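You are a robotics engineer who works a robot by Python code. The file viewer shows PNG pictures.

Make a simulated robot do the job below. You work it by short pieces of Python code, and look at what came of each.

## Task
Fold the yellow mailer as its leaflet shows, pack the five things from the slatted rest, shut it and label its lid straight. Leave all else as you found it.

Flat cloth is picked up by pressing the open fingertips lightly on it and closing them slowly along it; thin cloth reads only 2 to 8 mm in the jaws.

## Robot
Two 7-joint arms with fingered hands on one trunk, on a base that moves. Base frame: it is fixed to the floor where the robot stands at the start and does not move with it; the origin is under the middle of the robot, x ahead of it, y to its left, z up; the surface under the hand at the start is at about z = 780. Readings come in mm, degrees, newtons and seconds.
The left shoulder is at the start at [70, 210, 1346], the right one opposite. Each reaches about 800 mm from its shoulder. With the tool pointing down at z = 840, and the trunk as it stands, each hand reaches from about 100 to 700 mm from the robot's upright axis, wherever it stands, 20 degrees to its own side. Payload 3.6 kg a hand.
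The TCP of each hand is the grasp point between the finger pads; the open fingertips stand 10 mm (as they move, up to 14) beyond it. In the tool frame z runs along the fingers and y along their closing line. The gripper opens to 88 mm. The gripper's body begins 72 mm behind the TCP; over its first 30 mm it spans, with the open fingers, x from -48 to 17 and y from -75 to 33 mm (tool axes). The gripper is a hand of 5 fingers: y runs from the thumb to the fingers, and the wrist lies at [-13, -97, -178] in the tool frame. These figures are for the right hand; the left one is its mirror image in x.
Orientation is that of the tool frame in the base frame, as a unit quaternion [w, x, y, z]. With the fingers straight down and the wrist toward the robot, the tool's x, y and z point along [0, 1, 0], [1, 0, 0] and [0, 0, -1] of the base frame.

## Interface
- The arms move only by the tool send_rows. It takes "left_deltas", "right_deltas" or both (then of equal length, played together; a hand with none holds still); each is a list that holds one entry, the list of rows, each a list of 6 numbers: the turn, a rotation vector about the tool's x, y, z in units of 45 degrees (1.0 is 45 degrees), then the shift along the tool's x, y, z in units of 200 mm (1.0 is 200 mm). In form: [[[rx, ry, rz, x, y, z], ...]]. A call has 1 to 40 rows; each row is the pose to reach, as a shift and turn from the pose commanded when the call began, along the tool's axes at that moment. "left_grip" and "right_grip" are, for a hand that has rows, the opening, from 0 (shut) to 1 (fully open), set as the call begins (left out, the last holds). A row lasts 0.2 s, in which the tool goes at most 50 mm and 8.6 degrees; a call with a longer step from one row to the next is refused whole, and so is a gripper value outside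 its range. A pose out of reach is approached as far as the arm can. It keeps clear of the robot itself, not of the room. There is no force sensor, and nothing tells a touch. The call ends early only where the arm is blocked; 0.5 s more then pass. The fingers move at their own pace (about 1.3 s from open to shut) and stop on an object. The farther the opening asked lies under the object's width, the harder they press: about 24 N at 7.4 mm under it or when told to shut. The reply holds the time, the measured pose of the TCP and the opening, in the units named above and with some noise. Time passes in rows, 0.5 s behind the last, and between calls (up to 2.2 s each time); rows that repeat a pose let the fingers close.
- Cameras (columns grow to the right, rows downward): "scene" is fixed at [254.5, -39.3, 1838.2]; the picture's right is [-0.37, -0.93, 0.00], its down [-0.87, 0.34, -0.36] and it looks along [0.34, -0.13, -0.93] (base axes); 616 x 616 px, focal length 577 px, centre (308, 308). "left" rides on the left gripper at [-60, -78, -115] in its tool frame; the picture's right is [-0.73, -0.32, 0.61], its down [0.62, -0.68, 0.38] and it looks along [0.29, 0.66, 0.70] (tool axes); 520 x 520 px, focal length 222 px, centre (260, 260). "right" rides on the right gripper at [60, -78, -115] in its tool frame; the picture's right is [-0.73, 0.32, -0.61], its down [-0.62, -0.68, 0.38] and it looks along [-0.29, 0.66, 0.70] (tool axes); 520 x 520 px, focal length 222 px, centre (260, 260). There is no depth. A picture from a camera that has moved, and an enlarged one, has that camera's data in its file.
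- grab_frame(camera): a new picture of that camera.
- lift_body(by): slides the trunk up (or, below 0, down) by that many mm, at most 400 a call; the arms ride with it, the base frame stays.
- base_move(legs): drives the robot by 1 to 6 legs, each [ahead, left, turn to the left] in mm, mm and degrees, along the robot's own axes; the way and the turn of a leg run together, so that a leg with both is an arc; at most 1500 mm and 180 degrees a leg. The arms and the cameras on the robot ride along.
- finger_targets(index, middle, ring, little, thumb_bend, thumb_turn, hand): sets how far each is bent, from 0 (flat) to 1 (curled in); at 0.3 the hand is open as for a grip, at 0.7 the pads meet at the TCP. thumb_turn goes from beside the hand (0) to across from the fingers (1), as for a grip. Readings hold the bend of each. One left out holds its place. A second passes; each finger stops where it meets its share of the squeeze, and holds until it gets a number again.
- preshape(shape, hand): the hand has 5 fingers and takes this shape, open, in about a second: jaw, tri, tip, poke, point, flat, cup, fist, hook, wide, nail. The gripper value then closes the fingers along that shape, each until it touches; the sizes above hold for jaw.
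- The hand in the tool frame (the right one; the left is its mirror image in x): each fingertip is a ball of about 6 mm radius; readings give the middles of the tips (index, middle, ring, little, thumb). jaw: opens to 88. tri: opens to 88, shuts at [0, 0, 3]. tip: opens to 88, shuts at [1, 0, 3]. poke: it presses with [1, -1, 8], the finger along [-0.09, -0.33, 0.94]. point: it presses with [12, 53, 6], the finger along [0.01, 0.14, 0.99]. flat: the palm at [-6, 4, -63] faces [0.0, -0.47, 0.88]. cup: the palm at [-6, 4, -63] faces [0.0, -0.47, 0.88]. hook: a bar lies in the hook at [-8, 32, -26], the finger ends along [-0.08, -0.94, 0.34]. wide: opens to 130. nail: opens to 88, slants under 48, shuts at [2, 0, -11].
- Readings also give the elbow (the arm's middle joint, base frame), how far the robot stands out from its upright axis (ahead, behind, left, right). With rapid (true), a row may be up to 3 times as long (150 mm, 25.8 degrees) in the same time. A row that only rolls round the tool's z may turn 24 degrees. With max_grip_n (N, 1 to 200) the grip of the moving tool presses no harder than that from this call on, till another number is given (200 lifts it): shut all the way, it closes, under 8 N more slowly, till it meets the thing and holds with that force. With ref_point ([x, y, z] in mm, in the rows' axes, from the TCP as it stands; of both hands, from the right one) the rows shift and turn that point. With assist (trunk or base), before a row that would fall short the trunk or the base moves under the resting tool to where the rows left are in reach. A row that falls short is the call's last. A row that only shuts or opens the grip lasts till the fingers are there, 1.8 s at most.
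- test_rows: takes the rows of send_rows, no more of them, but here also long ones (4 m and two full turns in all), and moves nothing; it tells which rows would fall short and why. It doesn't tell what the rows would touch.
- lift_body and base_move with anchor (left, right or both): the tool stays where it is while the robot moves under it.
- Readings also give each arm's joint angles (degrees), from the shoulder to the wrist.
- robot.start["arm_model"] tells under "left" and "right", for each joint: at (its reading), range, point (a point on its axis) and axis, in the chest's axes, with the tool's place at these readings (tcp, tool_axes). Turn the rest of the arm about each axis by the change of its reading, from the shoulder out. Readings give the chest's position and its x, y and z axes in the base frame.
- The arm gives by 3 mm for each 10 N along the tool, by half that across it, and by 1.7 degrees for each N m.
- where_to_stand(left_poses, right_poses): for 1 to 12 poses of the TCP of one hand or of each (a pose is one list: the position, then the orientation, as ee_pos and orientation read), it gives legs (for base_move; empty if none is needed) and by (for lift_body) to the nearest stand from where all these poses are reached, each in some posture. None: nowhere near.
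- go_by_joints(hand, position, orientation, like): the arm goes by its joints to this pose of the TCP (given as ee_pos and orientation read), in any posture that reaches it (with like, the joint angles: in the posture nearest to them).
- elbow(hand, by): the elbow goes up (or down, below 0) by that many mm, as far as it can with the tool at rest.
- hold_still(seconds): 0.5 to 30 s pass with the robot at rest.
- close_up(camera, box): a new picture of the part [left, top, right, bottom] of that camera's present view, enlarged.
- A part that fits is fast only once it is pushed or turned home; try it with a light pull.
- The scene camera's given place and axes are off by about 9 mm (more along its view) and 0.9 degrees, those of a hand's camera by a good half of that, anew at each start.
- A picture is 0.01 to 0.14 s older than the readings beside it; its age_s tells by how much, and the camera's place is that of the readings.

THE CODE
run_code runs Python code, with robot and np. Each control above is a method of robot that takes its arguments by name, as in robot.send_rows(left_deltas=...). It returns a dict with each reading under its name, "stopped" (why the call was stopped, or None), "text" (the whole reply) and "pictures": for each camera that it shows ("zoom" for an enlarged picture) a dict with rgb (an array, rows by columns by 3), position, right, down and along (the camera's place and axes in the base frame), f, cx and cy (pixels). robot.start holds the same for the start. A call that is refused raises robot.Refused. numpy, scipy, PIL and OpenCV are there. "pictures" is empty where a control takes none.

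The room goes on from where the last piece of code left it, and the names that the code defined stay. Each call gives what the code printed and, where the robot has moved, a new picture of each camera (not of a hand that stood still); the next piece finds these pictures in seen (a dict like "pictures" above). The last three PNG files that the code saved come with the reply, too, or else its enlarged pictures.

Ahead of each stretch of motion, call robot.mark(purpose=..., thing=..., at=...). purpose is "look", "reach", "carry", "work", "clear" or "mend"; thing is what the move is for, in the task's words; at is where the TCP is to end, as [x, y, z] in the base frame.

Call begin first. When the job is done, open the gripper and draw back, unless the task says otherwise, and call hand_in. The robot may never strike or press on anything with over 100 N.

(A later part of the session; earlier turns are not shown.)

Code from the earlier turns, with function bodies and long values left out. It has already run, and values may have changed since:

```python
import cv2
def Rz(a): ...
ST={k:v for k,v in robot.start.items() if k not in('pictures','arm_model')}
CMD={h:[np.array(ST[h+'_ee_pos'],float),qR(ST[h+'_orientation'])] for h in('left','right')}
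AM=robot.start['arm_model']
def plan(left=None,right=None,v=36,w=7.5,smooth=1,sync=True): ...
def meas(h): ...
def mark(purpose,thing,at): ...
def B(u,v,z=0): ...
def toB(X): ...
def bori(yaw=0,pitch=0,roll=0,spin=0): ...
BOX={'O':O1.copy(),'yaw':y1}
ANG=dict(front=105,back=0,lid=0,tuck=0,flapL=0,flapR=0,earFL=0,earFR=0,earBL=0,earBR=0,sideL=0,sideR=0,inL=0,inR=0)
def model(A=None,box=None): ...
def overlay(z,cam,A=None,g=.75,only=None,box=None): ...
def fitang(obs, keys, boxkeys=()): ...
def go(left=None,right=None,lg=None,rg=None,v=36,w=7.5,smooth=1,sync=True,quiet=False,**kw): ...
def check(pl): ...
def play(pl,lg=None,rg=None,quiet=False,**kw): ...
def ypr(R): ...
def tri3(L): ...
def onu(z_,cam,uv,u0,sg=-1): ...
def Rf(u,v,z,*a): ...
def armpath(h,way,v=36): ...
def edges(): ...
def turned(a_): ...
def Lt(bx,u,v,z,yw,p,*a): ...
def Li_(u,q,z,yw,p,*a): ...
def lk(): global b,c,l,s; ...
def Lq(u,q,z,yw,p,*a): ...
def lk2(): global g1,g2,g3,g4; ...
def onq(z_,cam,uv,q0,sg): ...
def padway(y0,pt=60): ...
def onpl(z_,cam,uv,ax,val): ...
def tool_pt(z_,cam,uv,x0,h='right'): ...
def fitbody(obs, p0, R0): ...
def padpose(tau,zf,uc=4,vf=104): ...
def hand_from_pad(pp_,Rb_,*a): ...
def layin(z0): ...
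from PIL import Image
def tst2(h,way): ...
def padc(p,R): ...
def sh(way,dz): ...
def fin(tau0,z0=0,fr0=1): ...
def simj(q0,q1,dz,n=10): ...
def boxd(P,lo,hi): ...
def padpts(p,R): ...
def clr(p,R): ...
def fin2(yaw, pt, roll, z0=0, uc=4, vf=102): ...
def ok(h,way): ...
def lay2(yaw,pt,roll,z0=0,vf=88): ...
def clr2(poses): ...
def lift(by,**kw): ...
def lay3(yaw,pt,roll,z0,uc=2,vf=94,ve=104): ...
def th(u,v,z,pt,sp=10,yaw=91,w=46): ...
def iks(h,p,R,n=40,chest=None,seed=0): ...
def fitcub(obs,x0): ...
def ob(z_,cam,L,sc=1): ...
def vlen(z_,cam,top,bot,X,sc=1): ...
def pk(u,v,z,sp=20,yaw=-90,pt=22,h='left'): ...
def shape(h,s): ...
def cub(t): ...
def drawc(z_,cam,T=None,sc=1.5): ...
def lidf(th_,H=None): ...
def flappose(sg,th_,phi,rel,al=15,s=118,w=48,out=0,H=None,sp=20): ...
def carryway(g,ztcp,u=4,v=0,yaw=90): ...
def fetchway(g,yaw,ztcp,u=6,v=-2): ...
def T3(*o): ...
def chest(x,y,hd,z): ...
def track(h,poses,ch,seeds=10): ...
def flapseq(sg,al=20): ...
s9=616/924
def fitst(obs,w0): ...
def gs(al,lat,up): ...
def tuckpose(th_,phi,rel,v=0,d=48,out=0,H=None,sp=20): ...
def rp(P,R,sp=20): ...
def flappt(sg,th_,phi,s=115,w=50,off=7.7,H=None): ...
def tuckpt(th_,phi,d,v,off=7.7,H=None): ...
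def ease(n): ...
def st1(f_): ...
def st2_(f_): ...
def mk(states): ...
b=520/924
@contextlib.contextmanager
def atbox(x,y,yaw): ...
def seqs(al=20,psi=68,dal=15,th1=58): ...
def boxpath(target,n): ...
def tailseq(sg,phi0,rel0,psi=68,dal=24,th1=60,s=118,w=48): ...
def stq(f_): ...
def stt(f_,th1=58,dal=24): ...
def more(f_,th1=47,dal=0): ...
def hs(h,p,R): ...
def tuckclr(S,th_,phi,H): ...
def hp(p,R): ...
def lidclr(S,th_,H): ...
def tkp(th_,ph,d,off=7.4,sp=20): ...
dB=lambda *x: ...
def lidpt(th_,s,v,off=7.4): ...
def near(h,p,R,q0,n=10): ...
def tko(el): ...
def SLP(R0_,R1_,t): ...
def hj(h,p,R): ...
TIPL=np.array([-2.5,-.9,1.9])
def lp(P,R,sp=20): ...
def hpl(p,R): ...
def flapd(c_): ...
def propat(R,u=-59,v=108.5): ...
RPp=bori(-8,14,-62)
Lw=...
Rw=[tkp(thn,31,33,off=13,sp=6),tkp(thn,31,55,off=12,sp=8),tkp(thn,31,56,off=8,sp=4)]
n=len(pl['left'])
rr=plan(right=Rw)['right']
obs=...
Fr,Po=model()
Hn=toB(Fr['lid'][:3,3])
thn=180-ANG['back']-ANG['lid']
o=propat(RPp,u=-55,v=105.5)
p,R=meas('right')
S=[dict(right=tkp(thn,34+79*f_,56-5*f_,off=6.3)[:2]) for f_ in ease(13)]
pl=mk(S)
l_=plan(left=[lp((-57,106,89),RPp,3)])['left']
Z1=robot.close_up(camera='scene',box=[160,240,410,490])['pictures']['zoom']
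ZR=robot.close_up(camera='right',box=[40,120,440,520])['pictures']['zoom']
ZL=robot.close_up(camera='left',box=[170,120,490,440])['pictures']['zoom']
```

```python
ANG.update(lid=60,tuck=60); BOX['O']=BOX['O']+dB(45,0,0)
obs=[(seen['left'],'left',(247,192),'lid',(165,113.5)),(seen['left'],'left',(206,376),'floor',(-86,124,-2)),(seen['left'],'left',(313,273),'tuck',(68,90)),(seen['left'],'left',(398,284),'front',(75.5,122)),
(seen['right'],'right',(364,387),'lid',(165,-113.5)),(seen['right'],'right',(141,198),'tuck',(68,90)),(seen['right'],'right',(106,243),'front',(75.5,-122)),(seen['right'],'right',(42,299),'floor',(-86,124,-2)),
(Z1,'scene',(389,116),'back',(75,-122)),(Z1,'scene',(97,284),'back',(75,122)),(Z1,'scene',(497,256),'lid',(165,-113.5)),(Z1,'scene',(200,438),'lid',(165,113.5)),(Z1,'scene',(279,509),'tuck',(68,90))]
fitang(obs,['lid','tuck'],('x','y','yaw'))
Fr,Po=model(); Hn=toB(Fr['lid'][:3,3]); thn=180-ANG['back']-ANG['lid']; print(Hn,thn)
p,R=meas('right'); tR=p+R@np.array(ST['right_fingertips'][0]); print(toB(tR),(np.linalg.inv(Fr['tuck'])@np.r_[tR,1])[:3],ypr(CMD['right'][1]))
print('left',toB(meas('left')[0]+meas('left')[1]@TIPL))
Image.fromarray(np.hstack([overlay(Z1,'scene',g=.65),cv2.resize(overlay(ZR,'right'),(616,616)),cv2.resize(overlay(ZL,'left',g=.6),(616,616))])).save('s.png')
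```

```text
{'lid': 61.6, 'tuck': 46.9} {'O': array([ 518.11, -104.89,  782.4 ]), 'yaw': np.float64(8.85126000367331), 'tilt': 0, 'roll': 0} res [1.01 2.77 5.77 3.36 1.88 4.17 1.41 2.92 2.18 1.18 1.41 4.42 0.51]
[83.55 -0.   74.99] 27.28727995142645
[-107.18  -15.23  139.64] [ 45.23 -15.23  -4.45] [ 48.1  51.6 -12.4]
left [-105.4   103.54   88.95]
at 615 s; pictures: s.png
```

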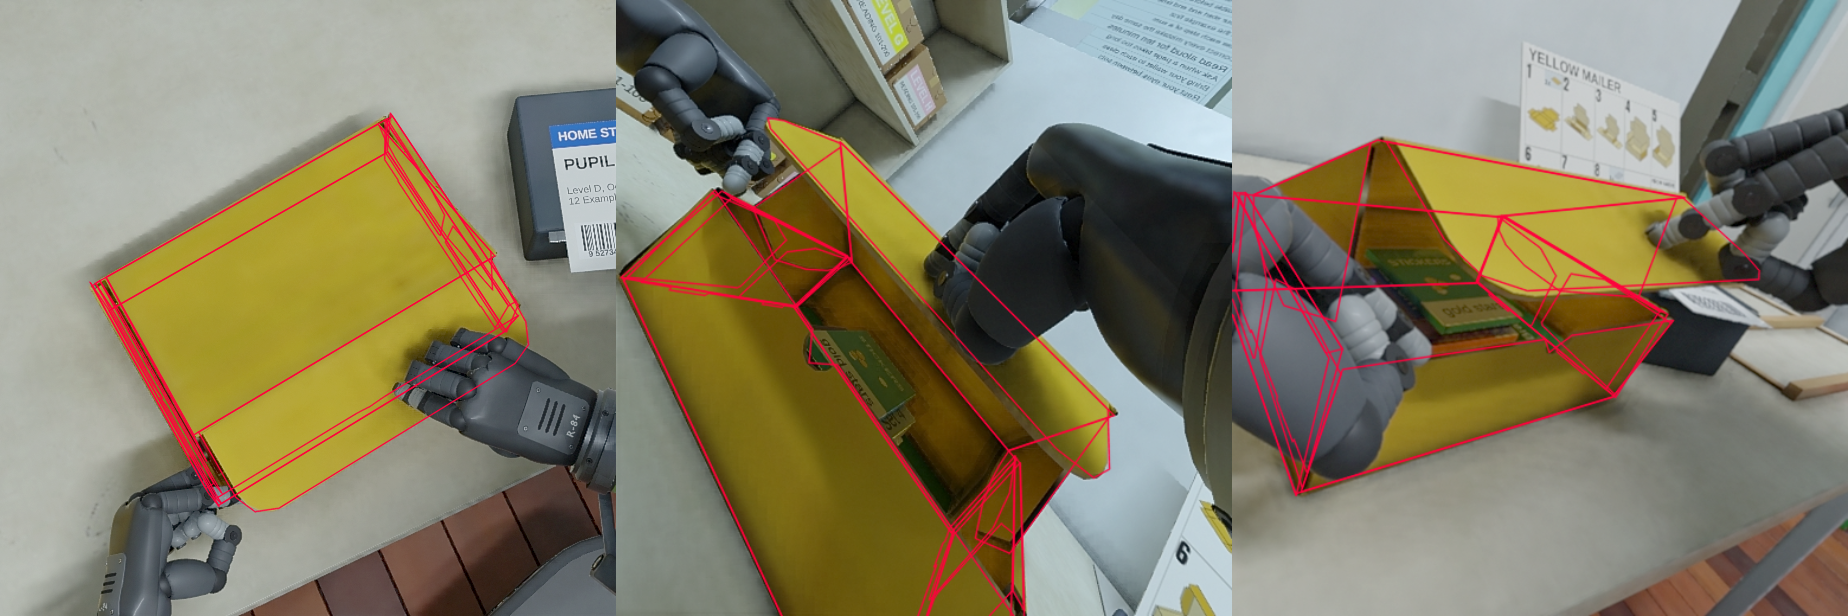

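```python
RB=bori(-88,22,-14)
Lw=[lp((-112,135,98),RPp,20),lp((-70,175,135),SLP(CMD['left'][1],RB,.3),36),lp((50,165,150),SLP(CMD['left'][1],RB,.7),42),lp((112,70,120),RB,42),lp((106,-8,80),RB,32),lp((100,-10,60),RB,16),lp((92,-10,58),RB,5)]
for p,R in plan(left=Lw,w=8)['left'][::2]:
    S=hpl(p,R); print(S[0][0].round(0),'lid',lidclr(S,thn,Hn),'box %.0f'%min(boxd(c_[None],(-92,-126,0),(86.2,126,78))-r_ for c_,r_ in S),'tuck',tuckclr(S,thn,47,Hn))
print(ok('left',Lw)); print([(q.round(0).tolist(),el.round(0).tolist()) for q,e,a_,el,w_ in armpath('left',Lw)[::4]])
def tko(el): return bori(np.interp(el,[-90,-55,-20],[42,44,48]),np.interp(el,[-90,-55,-20],[65,64,52]),np.interp(el,[-90,-55,-20],[-16,-14,-12.4]))
VT=-15; TIPR=np.array([2,2.8,2.6])
print(toB(tkp(thn,46.9,45.2,off=4.5)[0]),toB(meas('right')[0]),toB(CMD['right'][0]))
W_=[tkp(thn,ph,45,off=5) for ph in(60,80,95,108)]+[tkp(20,106,44,off=5),tkp(16,104,43,off=5)]
print(ok('right',W_))
for (th_,ph),w_ in zip([(thn,60),(thn,80),(thn,95),(thn,108),(20,106),(16,104)],W_):
    S=hp(*w_[:2]); print(S[0][0].round(0),tuckclr(S[1:],th_,ph,Hn),lidclr(S,th_,Hn),'front %.0f'%min(boxd(c_[None],(-93.5,-126,0),(-90,126,76))-r_ for c_,r_ in S[1:]),'tip of tuck',tuckpt(th_,ph,68,0,off=1.2,H=Hn).round(0))
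Image.new('RGB',(8,8)).save('s.png')
```

```text
[-107.  112.   92.] lid (43, 2) box 13 tuck (28, 2)
[-102.  145.  107.] lid (52, 2) box 30 tuck (39, 0)
[-75. 170. 131.] lid (53, 0) box 63 tuck (55, 0)
[-22. 171. 141.] lid (51, 0) box 71 tuck (67, 0)
[ 36. 166. 148.] lid (61, 0) box 75 tuck (107, 0)
[ 81. 118. 135.] lid (45, 0) box 51 tuck (134, 9)
[111.  58. 114.] lid (40, 0) box 38 tuck (145, 17)
[107.   4.  86.] lid (19, 0) box 16 tuck (120, 17)
[ 99. -10.  60.] lid (5, 9) box 2 tuck (110, 17)
[ 92. -10.  58.] lid (-3, 9) box -5 tuck (103, 17)
row 10, 11, 12, 13, 14, 15, 16, 17, 18, 19 (row 10: joint 6 at its end (1 is at the shoulder); short by 30.0 mm and 8.0 degrees; the last pose is in reach with th
[([17.0, 53.0, -65.0, 87.0, 1.0, 32.0, 98.0], [62.0, 209.0, 1109.0]), ([35.0, 55.0, -72.0, 75.0, -13.0, 51.0, 104.0], [106.0, 229.0, 1143.0]), ([60.0, 21.0, -86.0, 17.0, -23.0, 80.0, 91.0], [282.0, 127.0, 1156.0]), ([65.0, 8.0, -94.0, 17.0, -29.0, 75.0, 79.0], [324.0, 66.0, 1172.0]), ([60.0, 1.0, -95.0, 17.0, -29.0, 74.0, 78.0], [323.0, 27.0, 1149.0])]
[-108.86  -18.95  139.32] [-108.86  -19.19  139.3 ] [-107.11  -20.46  138.53]
OK
[-107.  -18.  126.] (10, 0) (37, 8) front 58 tip of tuck [-121.   -0.  115.]
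[-97. -17. 113.] (11, 0) (30, 5) front 40 tip of tuck [-105.   -0.   97.]
[-88. -17. 106.] (11, 0) (22, 5) front 28 tip of tuck [-90.  -0.  88.]
[-78. -17. 102.] (11, 5) (14, 5) front 20 tip of tuck [-75.  -0.  84.]
[-83. -17.  83.] (9, 4) (11, 5) front 9 tip of tuck [-77.  -0.  64.]
[-85. -17.  73.] (8, 4) (9, 5) front 1 tip of tuck [-79.  -0.  53.]
at 615 s; pictures: scene, s.png
```

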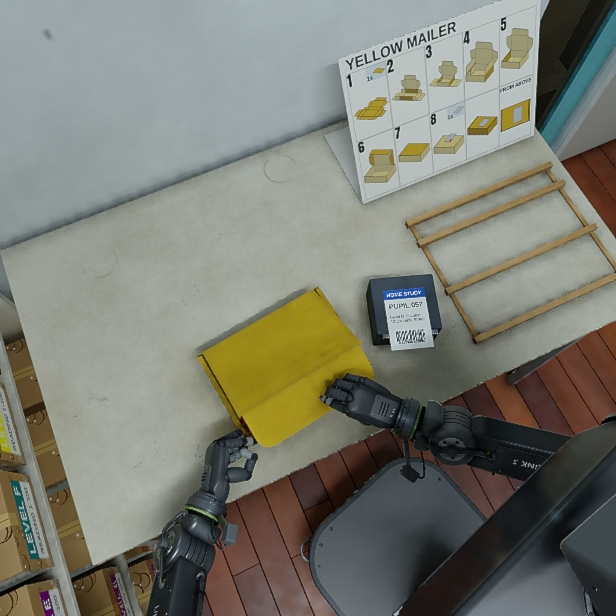

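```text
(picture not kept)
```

```python
for yw in(-75,-62,-50,-35):
  for pt in(2,12,22):
    for rl in(-12,0):
        R=bori(yw,pt,rl); p,_,_=lp((92.5,-5,65),R); S=hpl(p,R)
        c1=lidclr(S[1:],thn,Hn); b_=near('left',p,R,[45,30,-75,60,-30,60,90],n=3)
        if b_ and c1[0]>=-1: print((yw,pt,rl),c1,b_)
Image.new('RGB',(8,8)).save('s.png')
```

```text
(-75, 2, 0) (2, 0) (26, array([ 63.,   3., -96.,  31., -56.,  46., 102.]), array([ 325.,   39., 1159.]))
(-75, 12, 0) (0, 8) (27, array([ 56.,   4., -76.,  29., -61.,  50.,  91.]), array([ 310.,   43., 1135.]))
(-62, 2, 0) (2, 0) (33, array([ 60.,  10., -91.,  47., -76.,  36., 128.]), array([ 308.,   73., 1149.]))
(-62, 12, -12) (1, 8) (12, array([ 57.,  -2., -74.,  14., -56.,  55.,  97.]), array([ 322.,   13., 1143.]))
(-50, 2, -12) (4, 8) (31, array([ 59.,   8., -88.,  40., -68.,  39., 134.]), array([ 311.,   63., 1146.]))
(-50, 2, 0) (1, 8) (21, array([  75.,    8., -126.,   56.,  -53.,   13.,  145.]), array([ 334.,   77., 1206.]))
(-50, 12, -12) (0, 8) (35, array([ 59.,  12., -94.,  44., -46.,  31., 116.]), array([ 299.,   84., 1142.]))
(-35, 2, -12) (3, 8) (18, array([  75.,    8., -129.,   54.,  -33.,   11.,  146.]), array([ 334.,   77., 1206.]))
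(-35, 2, 0) (0, 8) (10, array([  30.,   -2.,  -29.,   63., -154.,   54.,  158.]), array([ 236.,   -0., 1050.]))
(-35, 12, -12) (-1, 8) (34, array([  66.,   16., -113.,   59.,  -43.,    6.,  138.]), array([ 304.,  108., 1171.]))
at 615 s; pictures: s.png
```

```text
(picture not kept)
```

```python
RB=bori(-68,2,-8)
Lw=[lp((-112,135,98),RPp,20),lp((-70,172,135),SLP(CMD['left'][1],RB,.3),36),lp((35,150,150),SLP(CMD['left'][1],RB,.75),42),lp((100,62,118),RB,42),lp((105,0,86),RB,32),lp((100,-6,66),RB,16),lp((92,-6,64),RB,5)]
print([ (lidclr(hpl(p,R),thn,Hn)[0]) for p,R in plan(left=Lw,w=8)['left']])
o=ok('left',Lw); print(o)
if o=='OK':
    mark('work','yellow mailer (lid tuck)',Lw[-1][0])
    go(left=Lw,w=8)
    S=[dict(right=tkp(thn+1*f_,47+35*f_,45+f_,off=5.3)[:2]) for f_ in ease(7)]
    pl=mk(S); check(pl); play(pl)
Z1=robot.close_up(camera='scene',box=[160,240,410,490])['pictures']['zoom']
ZR=robot.close_up(camera='right',box=[20,120,420,520])['pictures']['zoom']
ANG['tuck']=80
print(ST['left_fingertips'][0],ST['right_fingertips'][0])
Image.fromarray(np.hstack([cv2.resize(overlay(Z1,'scene',g=.65),(924,924),interpolation=cv2.INTER_CUBIC),cv2.resize(overlay(ZR,'right'),(924,924),interpolation=cv2.INTER_CUBIC)])).save('s.png')
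```

```text
[43, 51, 51, 51, 51, 46, 42, 42, 47, 41, 38, 38, 29, 20, 12, 9, 5, 3]
OK
left at [613.1 -95.7 847.9] err [ 0.37  0.28 -0.06] 0.3 deg w 0.1 q [ 62.  -1. -94.  22. -53.  51. 106.] elbow [ 333.   18. 1155.]
t 619.7 chest [65.8, -254.6, 1302.0]
right at [ 424.4 -138.5  900.5] err [-2.57 -0.51  0.03] 0.4 deg w 0.0 q [ -16.   18.  -44.   96. -140.  -36.  136.] elbow [ 160. -521. 1006.]
t 621.8 chest [65.5, -254.6, 1302.3]
[-1.9, 1.8, 3.0] [2.9, 1.9, 3.1]
at 622 s; pictures: scene, right, left, s.png
```

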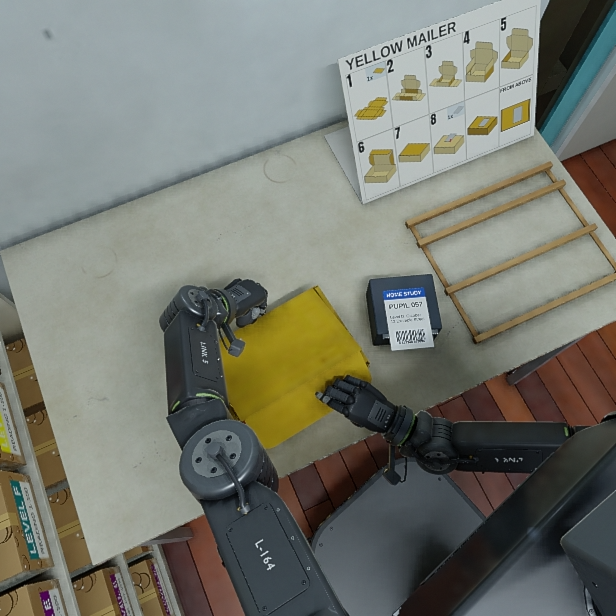

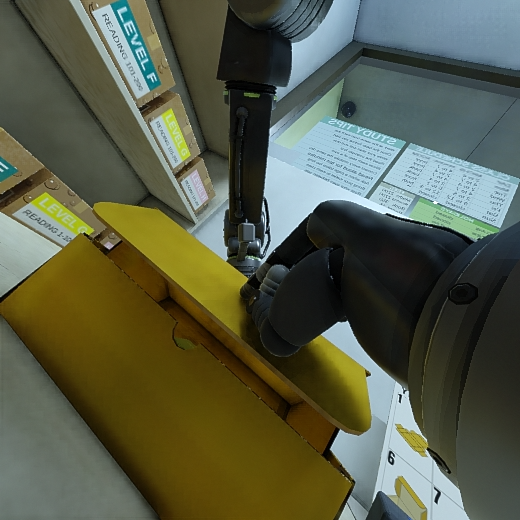

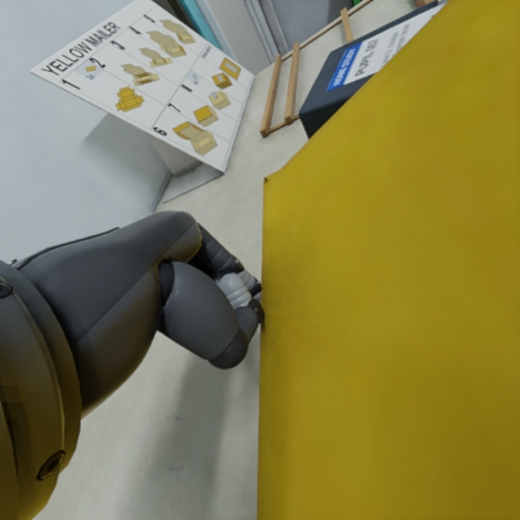

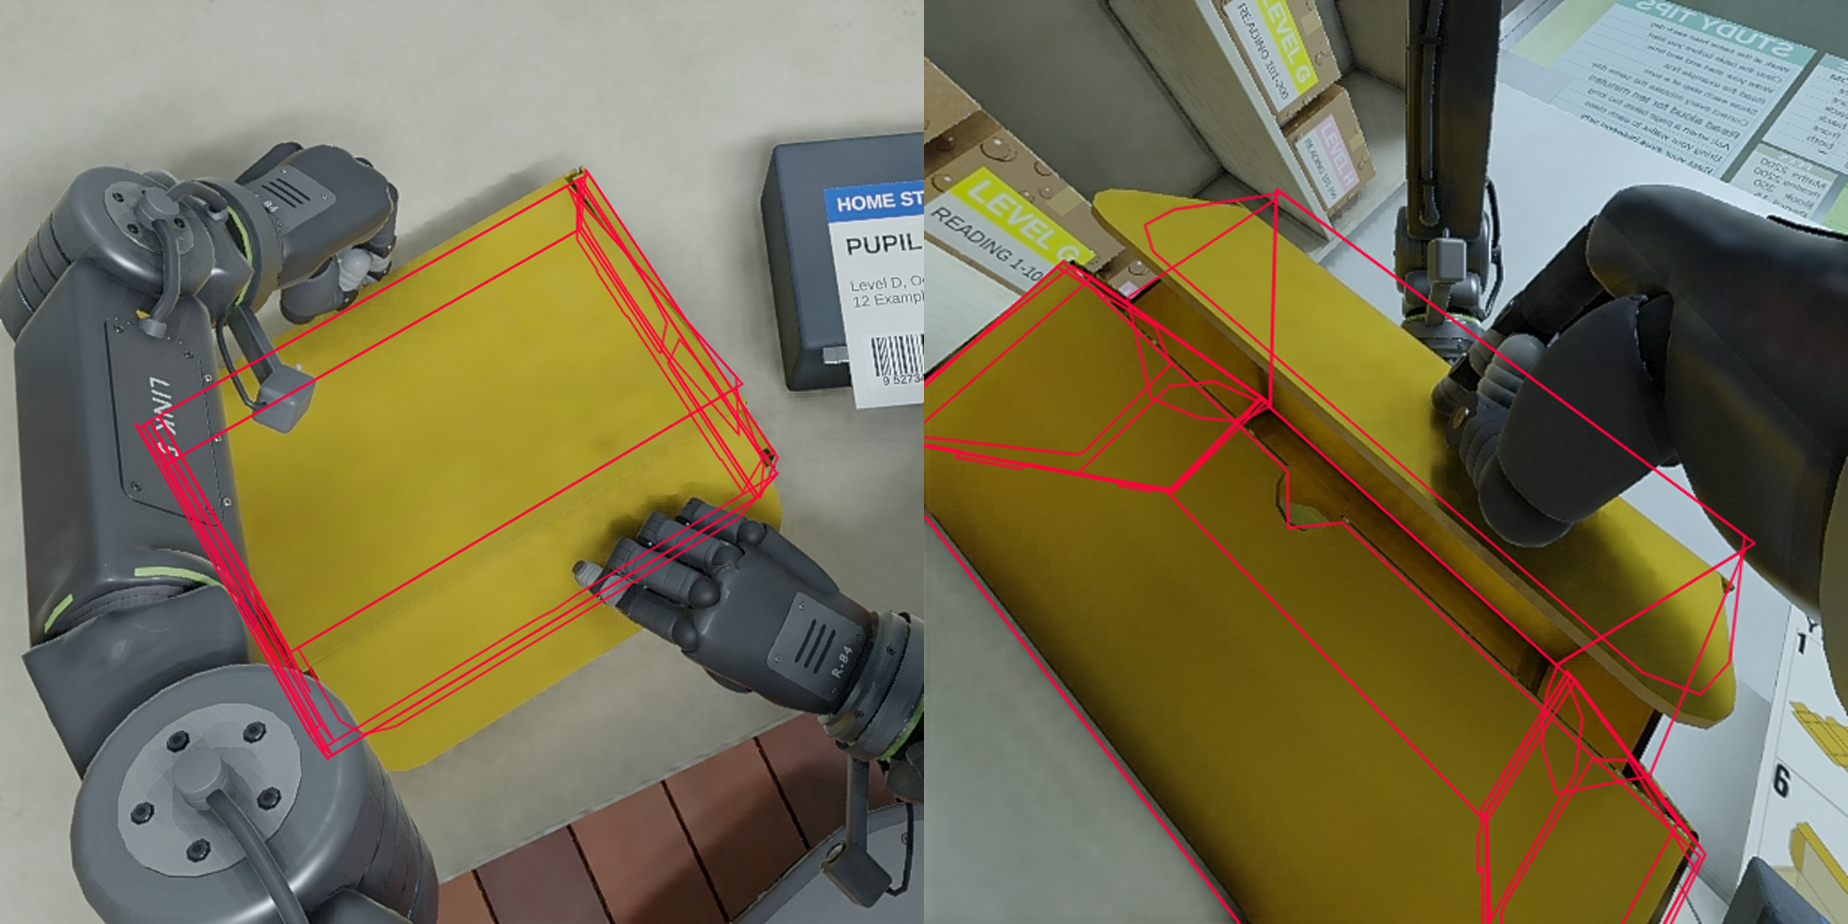

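```python
ANG.update(lid=70,tuck=48)
obs=[(Z1,'scene',(582*s9,168*s9),'back',(75,-122)),(Z1,'scene',(746*s9,403*s9),'lid',(165,-113.5)),(Z1,'scene',(305*s9,672*s9),'lid',(165,113.5)),(Z1,'scene',(412*s9,768*s9),'tuck',(68,90)),
(ZR,'right',((1733-924)*b,588*b),'lid',(165,-113.5)),(ZR,'right',((1093-924)*b,207*b),'tuck',(68,90)),(ZR,'right',((1068-924)*b,261*b),'front',(75.5,-122)),(ZR,'right',((1694-924)*b,840*b),'front',(75.5,122)),(seen['left'],'left',(265,178),'back',(75,-122))]
fitang(obs,['lid','tuck'],('x','y','yaw'))
Fr,Po=model(); Hn=toB(Fr['lid'][:3,3]); thn=180-ANG['back']-ANG['lid']; print(Hn,thn)
p,R=meas('right'); tR=p+R@np.array(ST['right_fingertips'][0]); print(toB(tR),(np.linalg.inv(Fr['tuck'])@np.r_[tR,1])[:3])
def clampR(th_,al=35,tilt=0):
    H,es,n=lidf(th_,Hn); a_=np.radians(al); z=-np.array([0,1.,0])*np.cos(a_)-es*np.sin(a_); y=-n; t=np.radians(tilt)
    z,y=z*np.cos(t)-y*np.sin(t),y*np.cos(t)+z*np.sin(t)
    return Rz(BOX['yaw'])@np.c_[np.cross(y,z),y,z]
for al,tl in[(20,0),(35,0),(35,8),(45,0)]:
    R=clampR(46,al,tl); H,es,n=lidf(46,Hn); p=B(*(H+es*120+n*32.6+[0,104,0]))
    print(al,tl,ypr(R),[(round(m_),q.round(0).tolist(),el.round(0).tolist()) for m_,q,el in iks('left',p,R,n=10)[:2]],toB(p+R@np.array([13,-97,-178])).round(0))
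Image.fromarray(np.hstack([overlay(Z1,'scene',g=.65),cv2.resize(overlay(ZR,'right'),(616,616))])).save('s.png')
```

```text
{'lid': 68.6, 'tuck': 53.4} {'O': array([ 520.99, -104.22,  782.4 ]), 'yaw': np.float64(8.606919764058919), 'tilt': 0, 'roll': 0} res [3.25 1.81 2.51 2.77 1.42 3.14 1.68 1.49 2.76]
[83.55  0.   74.99] 20.33167372834096
[-99.13 -15.04 118.13] [ 31.17 -15.04  -3.35]
20 0 [-0.  0.  0.] [(15, [7.0, 16.0, -9.0, 64.0, 132.0, -66.0, -75.0], [103.0, 63.0, 1013.0]), (14, [48.0, 39.0, -107.0, 64.0, -130.0, -67.0, -123.0], [184.0, 187.0, 1124.0])] [-127.  276.  106.]
35 0 [-0.  0.  0.] [(33, [-1.0, 20.0, -12.0, 81.0, 131.0, -46.0, -78.0], [56.0, 70.0, 1013.0]), (25, [52.0, 46.0, -113.0, 81.0, -114.0, -55.0, -147.0], [171.0, 212.0, 1152.0])] [-157.  257.  137.]
35 8 [ -8.4  39.1 -49.4] [(33, [3.0, 29.0, -21.0, 83.0, 131.0, -41.0, -72.0], [62.0, 111.0, 1031.0]), (30, [57.0, 47.0, -115.0, 83.0, -118.0, -47.0, -142.0], [175.0, 221.0, 1170.0])] [-143.  267.  160.]
45 0 [-0.  0.  0.] [(33, [-5.0, 24.0, -16.0, 90.0, 131.0, -31.0, -81.0], [33.0, 79.0, 1017.0])] [-174.  239.  155.]
at 622 s; pictures: s.png
```

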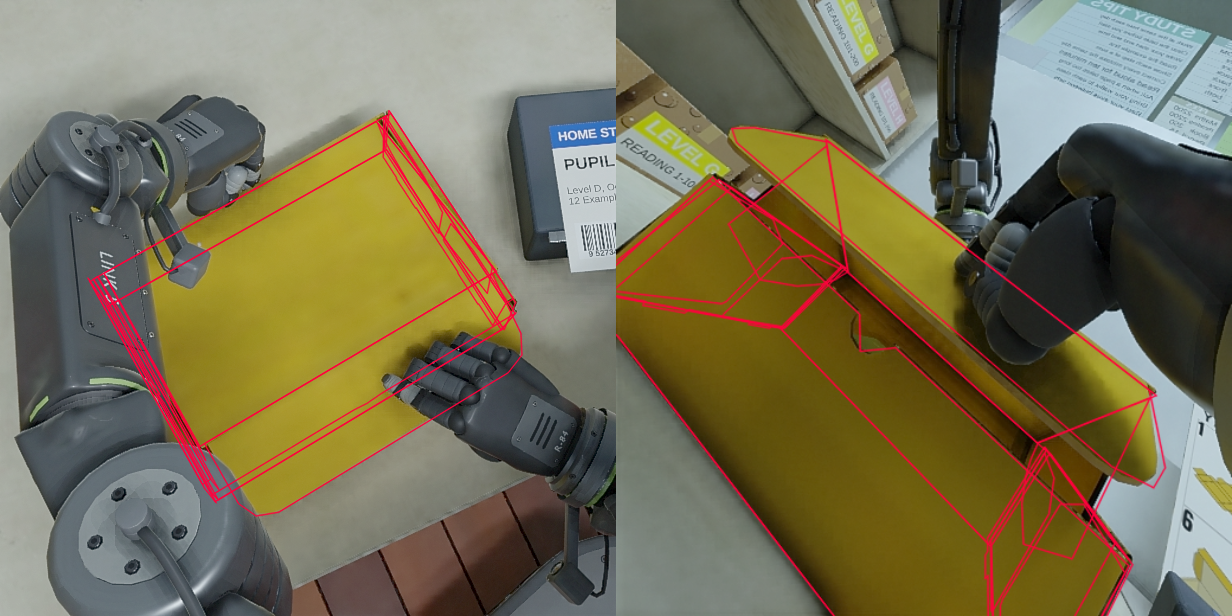

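```python
print(BOX, ANG, Hn, thn)
r=robot.grab_frame(camera='scene'); pS=r['pictures']['scene']
r=robot.grab_frame(camera='left'); pL=r['pictures']['left']
r=robot.grab_frame(camera='right'); pR=r['pictures']['right']
print(r['text'])
from PIL import Image
Image.fromarray(pS['rgb']).resize((924,924)).save('s.png')
Image.fromarray(pL['rgb']).resize((924,924)).save('l.png')
Image.fromarray(pR['rgb']).resize((924,924)).save('r.png')
```

```text
{'O': array([ 520.99, -104.22,  782.4 ]), 'yaw': np.float64(8.606919764058919), 'tilt': 0, 'roll': 0} {'front': np.float64(84.4078167479699), 'back': np.float64(91.10638131579384), 'lid': np.float64(68.5619449558652), 'tuck': np.float64(53.35308981867903), 'flapL': np.float64(88.27276429928114), 'flapR': 88, 'earFL': 90, 'earFR': 91, 'earBL': 90, 'earBR': 90, 'sideL': np.float64(89.71759844225289), 'sideR': np.float64(88.86762850577415), 'inL': 180, 'inR': 180, 'topR': 84, 'topL': 81} [83.55  0.   74.99] 20.33167372834096
taken
at 622 s; pictures: s.png, l.png, r.png
```

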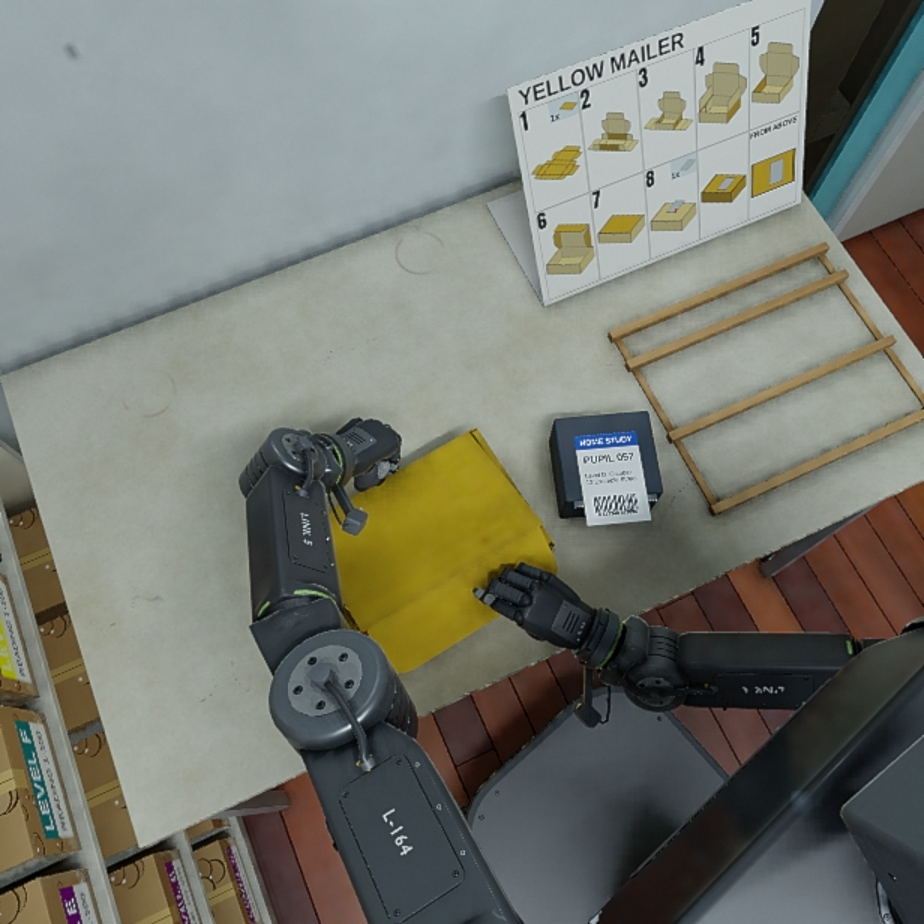

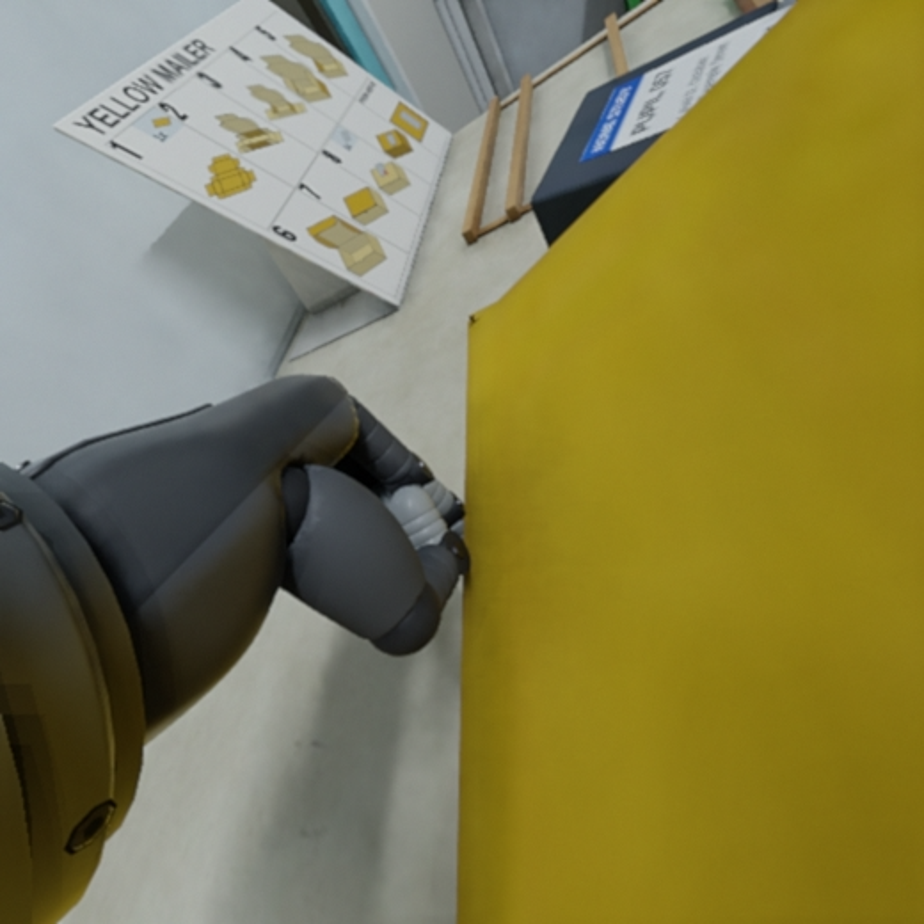

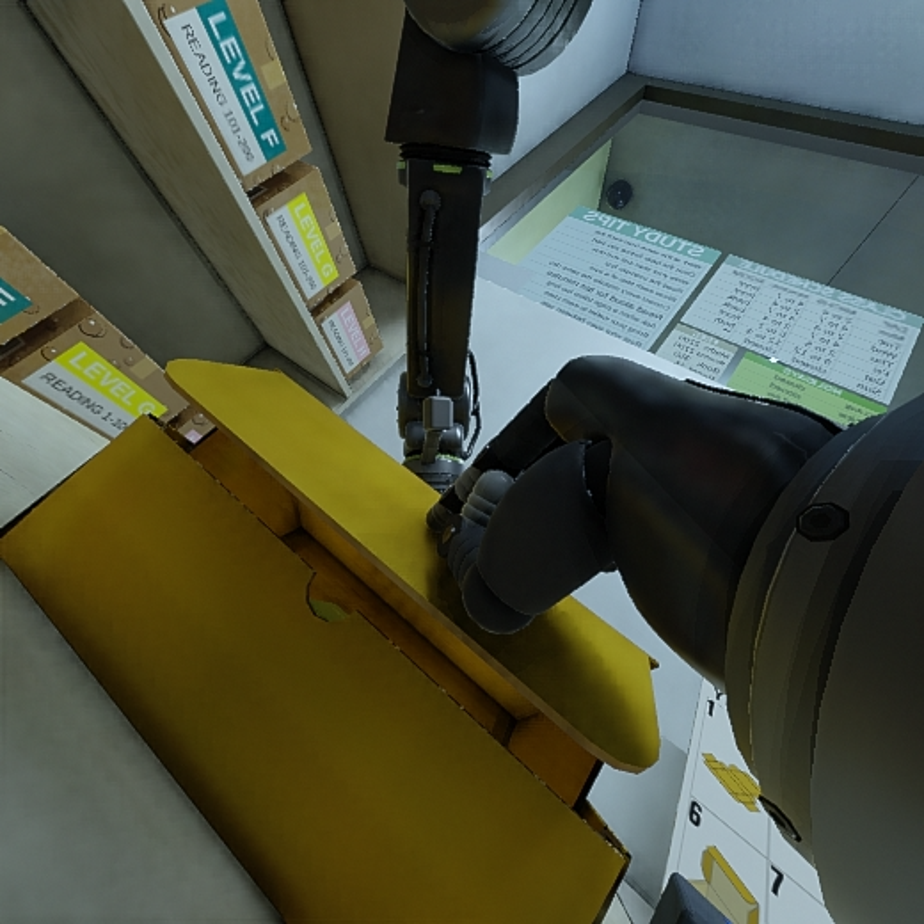

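```python
np.set_printoptions(precision=1,suppress=True,linewidth=160)
THL=np.array([0,-50,1.])   # open thumb tip, tool frame
def lf(th_,s,w,v):  # box point from lid coords
    H,es,n=lidf(th_,Hn); return H+es*s+n*w+[0,v,0]
def thp(P,R,sp=20,T=THL): return (B(*P)-R@T,R,sp)
print(CMD['left'][0],CMD['right'][0])
for al,tl in((35,8),(35,3),(25,5),(45,5)):
    R1=clampR(26,al,tl); R2=clampR(47,al,tl)
    Rm=SLP(RB,R1,.25); Rm2=SLP(RB,R1,.6)
    way=[lp((105,0,86),RB),lp((100,62,125),Rm,36),lp((20,160,170),Rm2,36),thp(lf(22,188,32,140),R1,36),thp(lf(22,188,32,100),R1),thp(lf(47,188,22,100),R2),thp(lf(47,150,80,104),R2),thp(lf(47,122,78,104),R2)]
    print(al,tl,ok('left',way))
    ap=armpath('left',way)
    for x in ap[::3]+ap[-1:]: print('   ',x[0].round(0),round(x[1],1),round(x[2],1),x[3].round(0),x[4].round(0))
print(AM['left']['range'])
```

```text
[612.7 -96.  848. ] [ 427.  -138.   900.5]
35 8 OK
    [ 62.  -6. -92.  11. -51.  56. 101.] 1.1 0.1 [ 337.   -9. 1161.] [ 596.   14. 1027.]
    [ 62.  19. -85.  44. -45.  48. 103.] 0.0 0.0 [ 294.  115. 1162.] [ 562.  102. 1044.]
    [ 47.  42. -70.  68. -32.  44.  93.] 0.0 0.0 [ 185.  200. 1142.] [ 455.  192. 1029.]
    [ 21.  49. -50.  81. -11.  45.  72.] 0.0 0.0 [  86.  202. 1106.] [346. 196. 972.]
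    [  3.  44. -40.  87.   0.  48.  57.] 0.0 0.0 [  34.  166. 1070.] [284. 141. 920.]
    [  8.  48. -44.  96.   1.  32.  67.] 0.0 0.0 [  48.  185. 1086.] [310. 124. 971.]
    [ 21.  53. -53. 101.   2.  20.  83.] 0.0 0.0 [  77.  215. 1122.] [ 341.  130. 1026.]
    [ 16.  49. -52.  92.   1.  27.  78.] 0.0 0.0 [  73.  195. 1097.] [328. 131. 969.]
    [ 19.  44. -54.  84.  -1.  30.  78.] 0.0 0.0 [  93.  183. 1086.] [346. 134. 948.]
35 3 OK
    [ 62.  -6. -92.  11. -51.  56. 101.] 1.0 0.1 [ 337.   -9. 1161.] [ 596.   14. 1027.]
    [ 62.  17. -85.  42. -46.  48. 103.] 0.0 0.0 [ 297.  110. 1161.] [ 564.   96. 1042.]
    [ 47.  40. -69.  66. -32.  44.  91.] 0.0 0.0 [ 192.  193. 1138.] [ 462.  185. 1024.]
    [ 23.  48. -50.  78. -12.  47.  72.] 0.0 0.0 [  96.  200. 1104.] [357. 203. 972.]
    [  1.  42. -37.  83.   2.  54.  55.] 0.0 0.0 [  32.  160. 1065.] [277. 151. 906.]
    [  2.  43. -39.  92.   3.  41.  59.] 0.0 0.0 [  35.  162. 1067.] [294. 120. 937.]
    [ 13.  51. -45. 102.   5.  22.  74.] 0.0 0.0 [  59.  200. 1102.] [ 327.  125. 1012.]
    [ 12.  48. -47.  95.   4.  27.  73.] 0.0 0.0 [  59.  190. 1091.] [321. 127. 975.]
    [ 15.  42. -49.  84.   2.  33.  73.] 0.0 0.0 [  81.  172. 1074.] [336. 130. 936.]
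    [ 15.  42. -49.  84.   2.  33.  73.] 0.0 0.0 [  81.  172. 1074.] [336. 130. 936.]
25 5 OK
    [ 62.  -6. -92.  11. -51.  56. 101.] 1.1 0.1 [ 337.   -9. 1161.] [ 596.   14. 1027.]
    [ 61.  16. -84.  38. -44.  52. 100.] 0.0 0.0 [ 301.  103. 1160.] [ 568.  106. 1040.]
    [ 48.  38. -69.  60. -29.  53.  90.] 0.0 0.0 [ 200.  188. 1137.] [ 467.  203. 1019.]
    [ 26.  46. -54.  71. -10.  58.  74.] 0.0 0.0 [ 112.  195. 1102.] [365. 212. 956.]
    [ 10.  42. -46.  76.   1.  62.  62.] 0.0 0.0 [  65.  166. 1068.] [304. 159. 899.]
    [ 13.  45. -48.  86.   2.  47.  71.] 0.0 0.0 [  70.  181. 1081.] [325. 140. 944.]
    [ 22.  50. -54.  93.   3.  34.  86.] 0.0 0.0 [  88.  205. 1110.] [352. 144. 999.]
    [ 19.  45. -54.  83.   2.  42.  81.] 0.0 0.0 [  88.  185. 1087.] [339. 146. 942.]
    [ 22.  40. -56.  73.   1.  46.  82.] 0.0 0.0 [ 111.  171. 1077.] [357. 149. 920.]
45 5 OK
    [ 62.  -6. -92.  11. -51.  56. 101.] 1.1 0.1 [ 337.   -9. 1161.] [ 596.   14. 1027.]
    [ 62.  20. -86.  48. -47.  43. 106.] 0.0 0.0 [ 289.  124. 1163.] [ 556.   96. 1045.]
    [ 44.  44. -68.  75. -33.  35.  93.] 0.0 0.0 [ 170.  206. 1140.] [ 440.  180. 1031.]
    [ 12.  49. -42.  88. -11.  35.  67.] 0.0 0.0 [  61.  195. 1096.] [327. 179. 976.]
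    [ -8.  39. -28.  93.  -2.  40.  50.] 0.0 0.0 [   0.  138. 1055.] [260. 119. 923.]
    [ -3.  43. -32. 103.  -1.  23.  58.] 0.0 0.0 [  14.  158. 1067.] [286. 101. 975.]
    [ 12.  52. -43. 109.   3.   7.  72.] 0.0 0.0 [  52.  203. 1106.] [ 320.  106. 1038.]
    [  6.  47. -42. 101.   1.  14.  68.] 0.0 0.0 [  43.  181. 1083.] [307. 108. 981.]
    [ 10.  44. -45.  93.   0.  18.  69.] 0.0 0.0 [  63.  172. 1073.] [325. 111. 960.]
[[-66.0, 170.0], [-23.0, 147.0], [-147.0, 147.0], [2.0, 144.0], [-164.0, 164.0], [-81.0, 81.0], [-172.0, 172.0]]
at 622 s; pictures: scene
```

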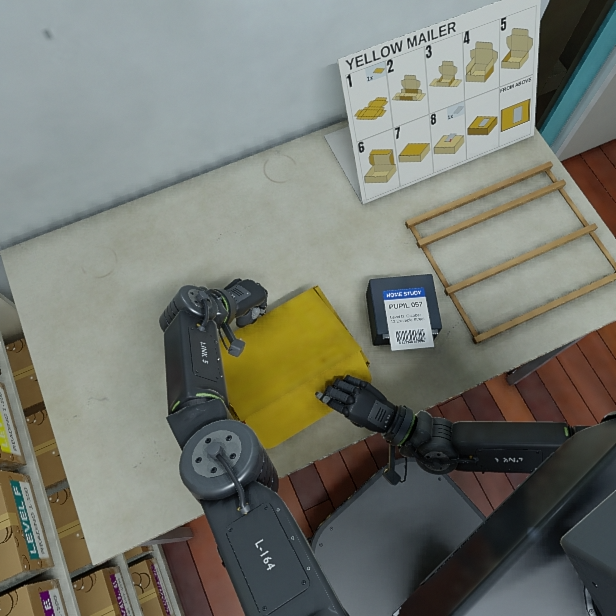

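```python
def tko2(el):
    x=[-115,-90,-55,-20,20]
    return bori(np.interp(el,x,[36,40,44,48,48]),np.interp(el,x,[80,70,64,52,42]),np.interp(el,x,[-16,-16,-14,-12.4,-12]))
VT=45
def tk2(th_,ph,d,off=7.4,sp=20,v=None): return rp(tuckpt(th_,ph,d,VT if v is None else v,off=off,H=Hn),tko2(th_-ph),sp)
Rc=clampR(46,35,5); pc=B(*lf(46,122,32.6,104))
SLc=hj('left',pc,Rc)
for ph in range(30,170,10):
    p,R,_=tk2(46,ph,54); S=hp(p,R)
    dl=min(np.linalg.norm(a_-b_)-r1-r2 for a_,r1 in S for b_,r2 in SLc)
    wr=toB(p+R@[-13,-97,-178.])
    print(ph,toB(p),tuckclr(S[1:],46,ph,Hn),lidclr(S,46,Hn),'left',round(dl),'box',round(min(boxd(c_[None],(-93,-125,0),(86,125,78))-r_ for c_,r_ in S)),'wrist',wr, 'Lhand-tuck',tuckclr(SLc,46,ph,Hn))
way=[rp((-116,-10,146),bori(46,58,-13)),tk2(46,29,54,off=25)]+[tk2(46,ph,54) for ph in range(30,161,10)]
print(ok('right',way))
ap=armpath('right',way)
for x in ap[::2]+ap[-1:]: print('   ',x[0].round(0),round(x[1],1),round(x[2],1),x[3].round(0),x[4].round(0))
print(AM['right']['range'])
Image.fromarray(pS['rgb']).save('s.png')
```

```text
30 [-82.6  41.  215.9] (6, 8) (49, 0) left 96 box 129 wrist [-228.9  -85.   279.1] Lhand-tuck (15, 8)
40 [-85.7  41.  206.8] (8, 8) (50, 0) left 93 box 119 wrist [-233.9  -86.6  261.5] Lhand-tuck (15, 8)
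50 [-87.1  41.  197.2] (10, 8) (50, 0) left 90 box 110 wrist [-237.   -88.   243.4] Lhand-tuck (15, 8)
60 [-86.9  41.  187.5] (11, 0) (51, 0) left 85 box 100 wrist [-238.3  -89.2  225. ] Lhand-tuck (15, 8)
70 [-85.1  41.1 178. ] (12, 0) (48, 6) left 79 box 91 wrist [-239.1  -88.6  205.5] Lhand-tuck (15, 8)
80 [-81.8  41.1 168.9] (12, 0) (45, 5) left 72 box 80 wrist [-240.1  -85.2  184.3] Lhand-tuck (15, 8)
90 [-76.9  41.2 160.5] (13, 0) (41, 5) left 66 box 68 wrist [-239.   -81.2  163.8] Lhand-tuck (15, 8)
100 [-70.7  41.3 153.2] (13, 0) (37, 5) left 60 box 56 wrist [-235.9  -76.6  144.3] Lhand-tuck (15, 8)
110 [-63.4  41.4 147.1] (14, 0) (32, 5) left 55 box 47 wrist [-231.5  -71.5  131.5] Lhand-tuck (14, 8)
120 [-55.1  41.5 142.4] (14, 0) (27, 5) left 51 box 39 wrist [-226.   -66.1  120.7] Lhand-tuck (7, 0)
130 [-46.2  41.6 139.2] (13, 0) (23, 5) left 49 box 33 wrist [-219.5  -60.6  111.4] Lhand-tuck (3, 0)
140 [-36.8  41.7 137.6] (12, 4) (19, 5) left 47 box 27 wrist [-211.9  -54.6  100.7] Lhand-tuck (6, 0)
150 [-27.3  41.8 137.5] (9, 4) (16, 3) left 46 box 19 wrist [-202.6  -47.7   87. ] Lhand-tuck (0, 4)
160 [-18.   42.  139.1] (6, 4) (11, 3) left 44 box 12 wrist [-192.4  -40.2   75.3] Lhand-tuck (-7, 4)
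OK
    [ -15.   19.  -45.   99. -134.  -34.  131.] 0.0 0.0 [ 164. -529. 1011.] [ 278. -281.  905.]
    [ -23.   14.  -37.  111. -127.  -16.  117.] 0.0 0.0 [ 123. -520. 1015.] [ 273. -275.  958.]
    [ -30.   -5.  -24.  118. -128.   10.  104.] 0.0 0.0 [  59. -435. 1026.] [ 289. -254. 1007.]
    [ -31.  -20.  -21.  123. -149.   27.  113.] 0.0 0.0 [  42. -360. 1045.] [ 305. -232. 1057.]
    [ -30.  -21.  -22.  122. -153.   27.  116.] 0.0 0.0 [  46. -358. 1043.] [ 306. -223. 1056.]
    [ -21.    0.  -32.  109. -128.   -3.  110.] 0.0 0.0 [ 107. -447. 1007.] [ 297. -226.  982.]
    [  -6.    9.  -48.   90. -131.  -36.  125.] 0.0 0.0 [ 190. -463.  996.] [ 304. -208.  911.]
    [   4.    5.  -53.   71. -133.  -57.  134.] 0.0 0.0 [ 231. -424.  997.] [ 329. -180.  868.]
    [   7.    3.  -55.   65. -132.  -63.  136.] 0.0 0.0 [ 244. -411.  999.] [ 337. -172.  858.]
[[-66.0, 170.0], [-23.0, 147.0], [-147.0, 147.0], [2.0, 144.0], [-164.0, 164.0], [-81.0, 81.0], [-172.0, 172.0]]
at 622 s; pictures: scene, s.png
```

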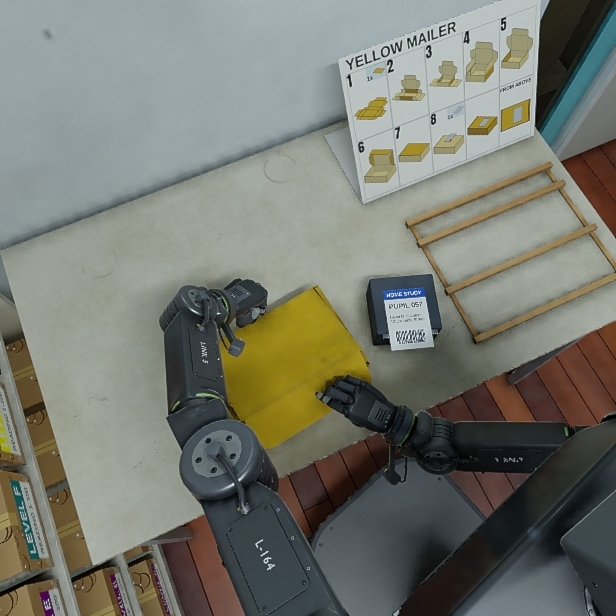

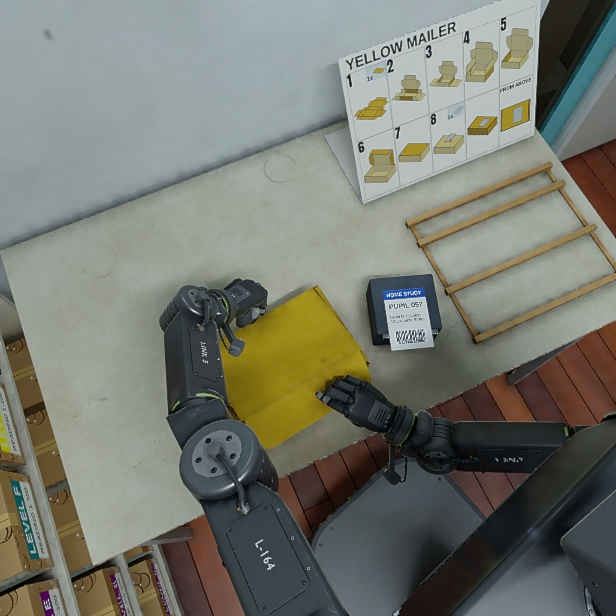

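```python
AL,TL=35,5
R1=clampR(26,AL,TL); Rm=SLP(RB,R1,.2); Rm2=SLP(RB,R1,.6)
wayL=[lp((104,-2,88),RB,18),lp((96,62,128),Rm,36),lp((25,150,168),Rm2,40),thp(lf(23,188,30,146),R1,36)]
wayR=[rp((-114,-12,146),bori(46,58,-13),18),rp((-110,12,205),bori(48,48,-12),30),tk2(46,29,54,off=28,sp=30)]
pl=plan(left=wayL,right=wayR,sync=False)
print(len(pl['left']))
for (p,R),(p2,R2) in zip(pl['left'],pl['right']):
    S=hpl(p,R); S2=hp(p2,R2)
    print(toB(p),'lid',lidclr(S,20,Hn),lidclr(S,35,Hn),lidclr(S,46,Hn),'tuck',tuckclr(S,23,29,Hn),'box',round(min(boxd(c_[None],(-93,-125,0),(86,125,78))-r_ for c_,r_ in S)),'| R',toB(p2),tuckclr(S2,20,53,Hn),tuckclr(S2,23,29,Hn),tuckclr(S2,35,29,Hn))
check(pl)
Image.fromarray(pS['rgb'][:50,:50]).save('s.png')
```

```text
13
[96.5 -4.4 72.9] lid (4, 0) (4, 0) (4, 0) tuck (87, 17) box 2 | R [-102.8  -18.4  125.4] (2, 0) (-7, 1) (-2, 13)
[104.6  -0.   87.8] lid (14, 0) (14, 0) (14, 0) tuck (100, 17) box 12 | R [-112.2  -16.3  140.3] (20, 0) (-5, 0) (-7, 3)
[103.7  23.5 105.2] lid (26, 0) (26, 0) (25, 0) tuck (101, 17) box 24 | R [-114.6   -8.7  163. ] (40, 0) (18, 0) (-2, 4)
[ 99.7  52.7 123.2] lid (41, 0) (39, 0) (35, 0) tuck (99, 17) box 39 | R [-112.7    2.2  190.3] (62, 0) (45, 0) (3, 0)
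[ 87.1  77.3 136.1] lid (49, 0) (42, 0) (35, 0) tuck (96, 17) box 50 | R [-103.2   15.9  212.3] (77, 0) (66, 0) (26, 0)
[ 69.6  99.2 145.8] lid (52, 0) (40, 0) (28, 9) tuck (96, 17) box 60 | R [-85.2  32.6 228.5] (88, 0) (80, 0) (44, 0)
[ 52.  121.  155.5] lid (56, 0) (38, 0) (24, 0) tuck (100, 10) box 70 | R [-76.2  41.  236.5] (95, 0) (87, 0) (53, 0)
[ 34.4 142.7 165.2] lid (64, 0) (44, 0) (29, 0) tuck (94, 9) box 81 | R [-76.2  41.  236.5] (95, 0) (87, 0) (53, 0)
[ 12.2 150.9 168.7] lid (64, 0) (41, 0) (29, 0) tuck (81, 9) box 87 | R [-76.2  41.  236.5] (95, 0) (87, 0) (53, 0)
[-13.4 148.7 167.6] lid (54, 0) (30, 0) (26, 0) tuck (63, 9) box 85 | R [-76.2  41.  236.5] (95, 0) (87, 0) (53, 0)
[-39.1 146.5 166.5] lid (45, 0) (23, 0) (33, 0) tuck (44, 0) box 84 | R [-76.2  41.  236.5] (95, 0) (87, 0) (53, 0)
[-64.8 144.3 165.4] lid (36, 0) (24, 0) (46, 0) tuck (33, 0) box 82 | R [-76.2  41.  236.5] (95, 0) (87, 0) (53, 0)
[-77.6 143.2 164.8] lid (35, 0) (31, 0) (55, 0) tuck (32, 0) box 82 | R [-76.2  41.  236.5] (95, 0) (87, 0) (53, 0)
at 622 s; pictures: scene, s.png
```

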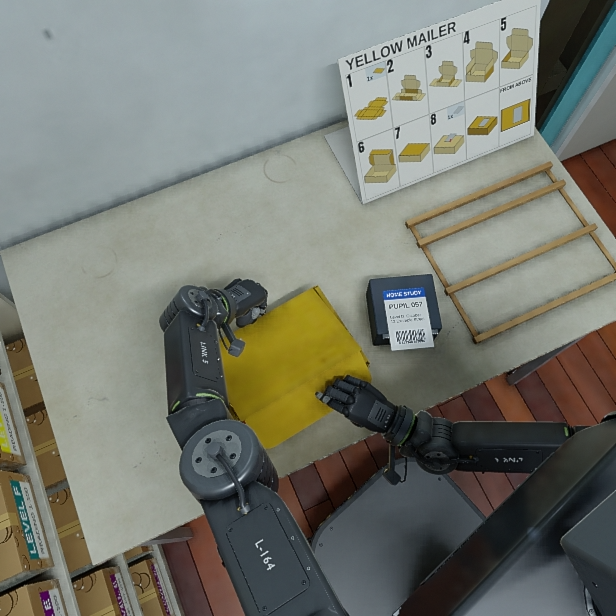

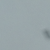

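```python
mark('reach','yellow mailer lid (left edge), to hold it while its tuck flap is folded',wayL[-1][0])
r=play(pl,max_grip_n=200)
shape('left','jaw')
r=robot.grab_frame(camera='scene'); pS=r['pictures']['scene']
r=robot.grab_frame(camera='left'); pL=r['pictures']['left']
r=robot.grab_frame(camera='right'); pR=r['pictures']['right']
ANG['tuck']=29
for nm,p_,c_ in(('s',pS,'scene'),('l',pL,'left'),('r',pR,'right')):
    Image.fromarray(overlay(p_,c_,only=['lid','tuck','flapL','front','sideL','sideR','back'])).resize((924,924)).save(nm+'.png')
```

```text
left at [421.   25.4 947.5] err [-1.8 -0.4  0.3] 0.2 deg w 0.1 q [  1.  45. -36.  86.   1.  52.  57.] elbow [  32.  172. 1076.]
right at [ 439.1  -75.3 1019.8] err [-0.4 -0.3  0.9] 0.2 deg w 0.0 q [  4.  20. -55. 126. -34. -45.  37.] elbow [ 255. -497. 1004.]
t 626.3 chest [65.9, -251.8, 1301.4]
left jaw None 79.5 [[-3.6, 45.1, 2.6], [9.4, 44.2, 4.4], [23.2, 45.0, 1.4], [37.1, 40.6, -11.2], [0.1, -46.5, 1.8]]
at 627 s; pictures: scene, right, left, s.png, l.png, r.png
```

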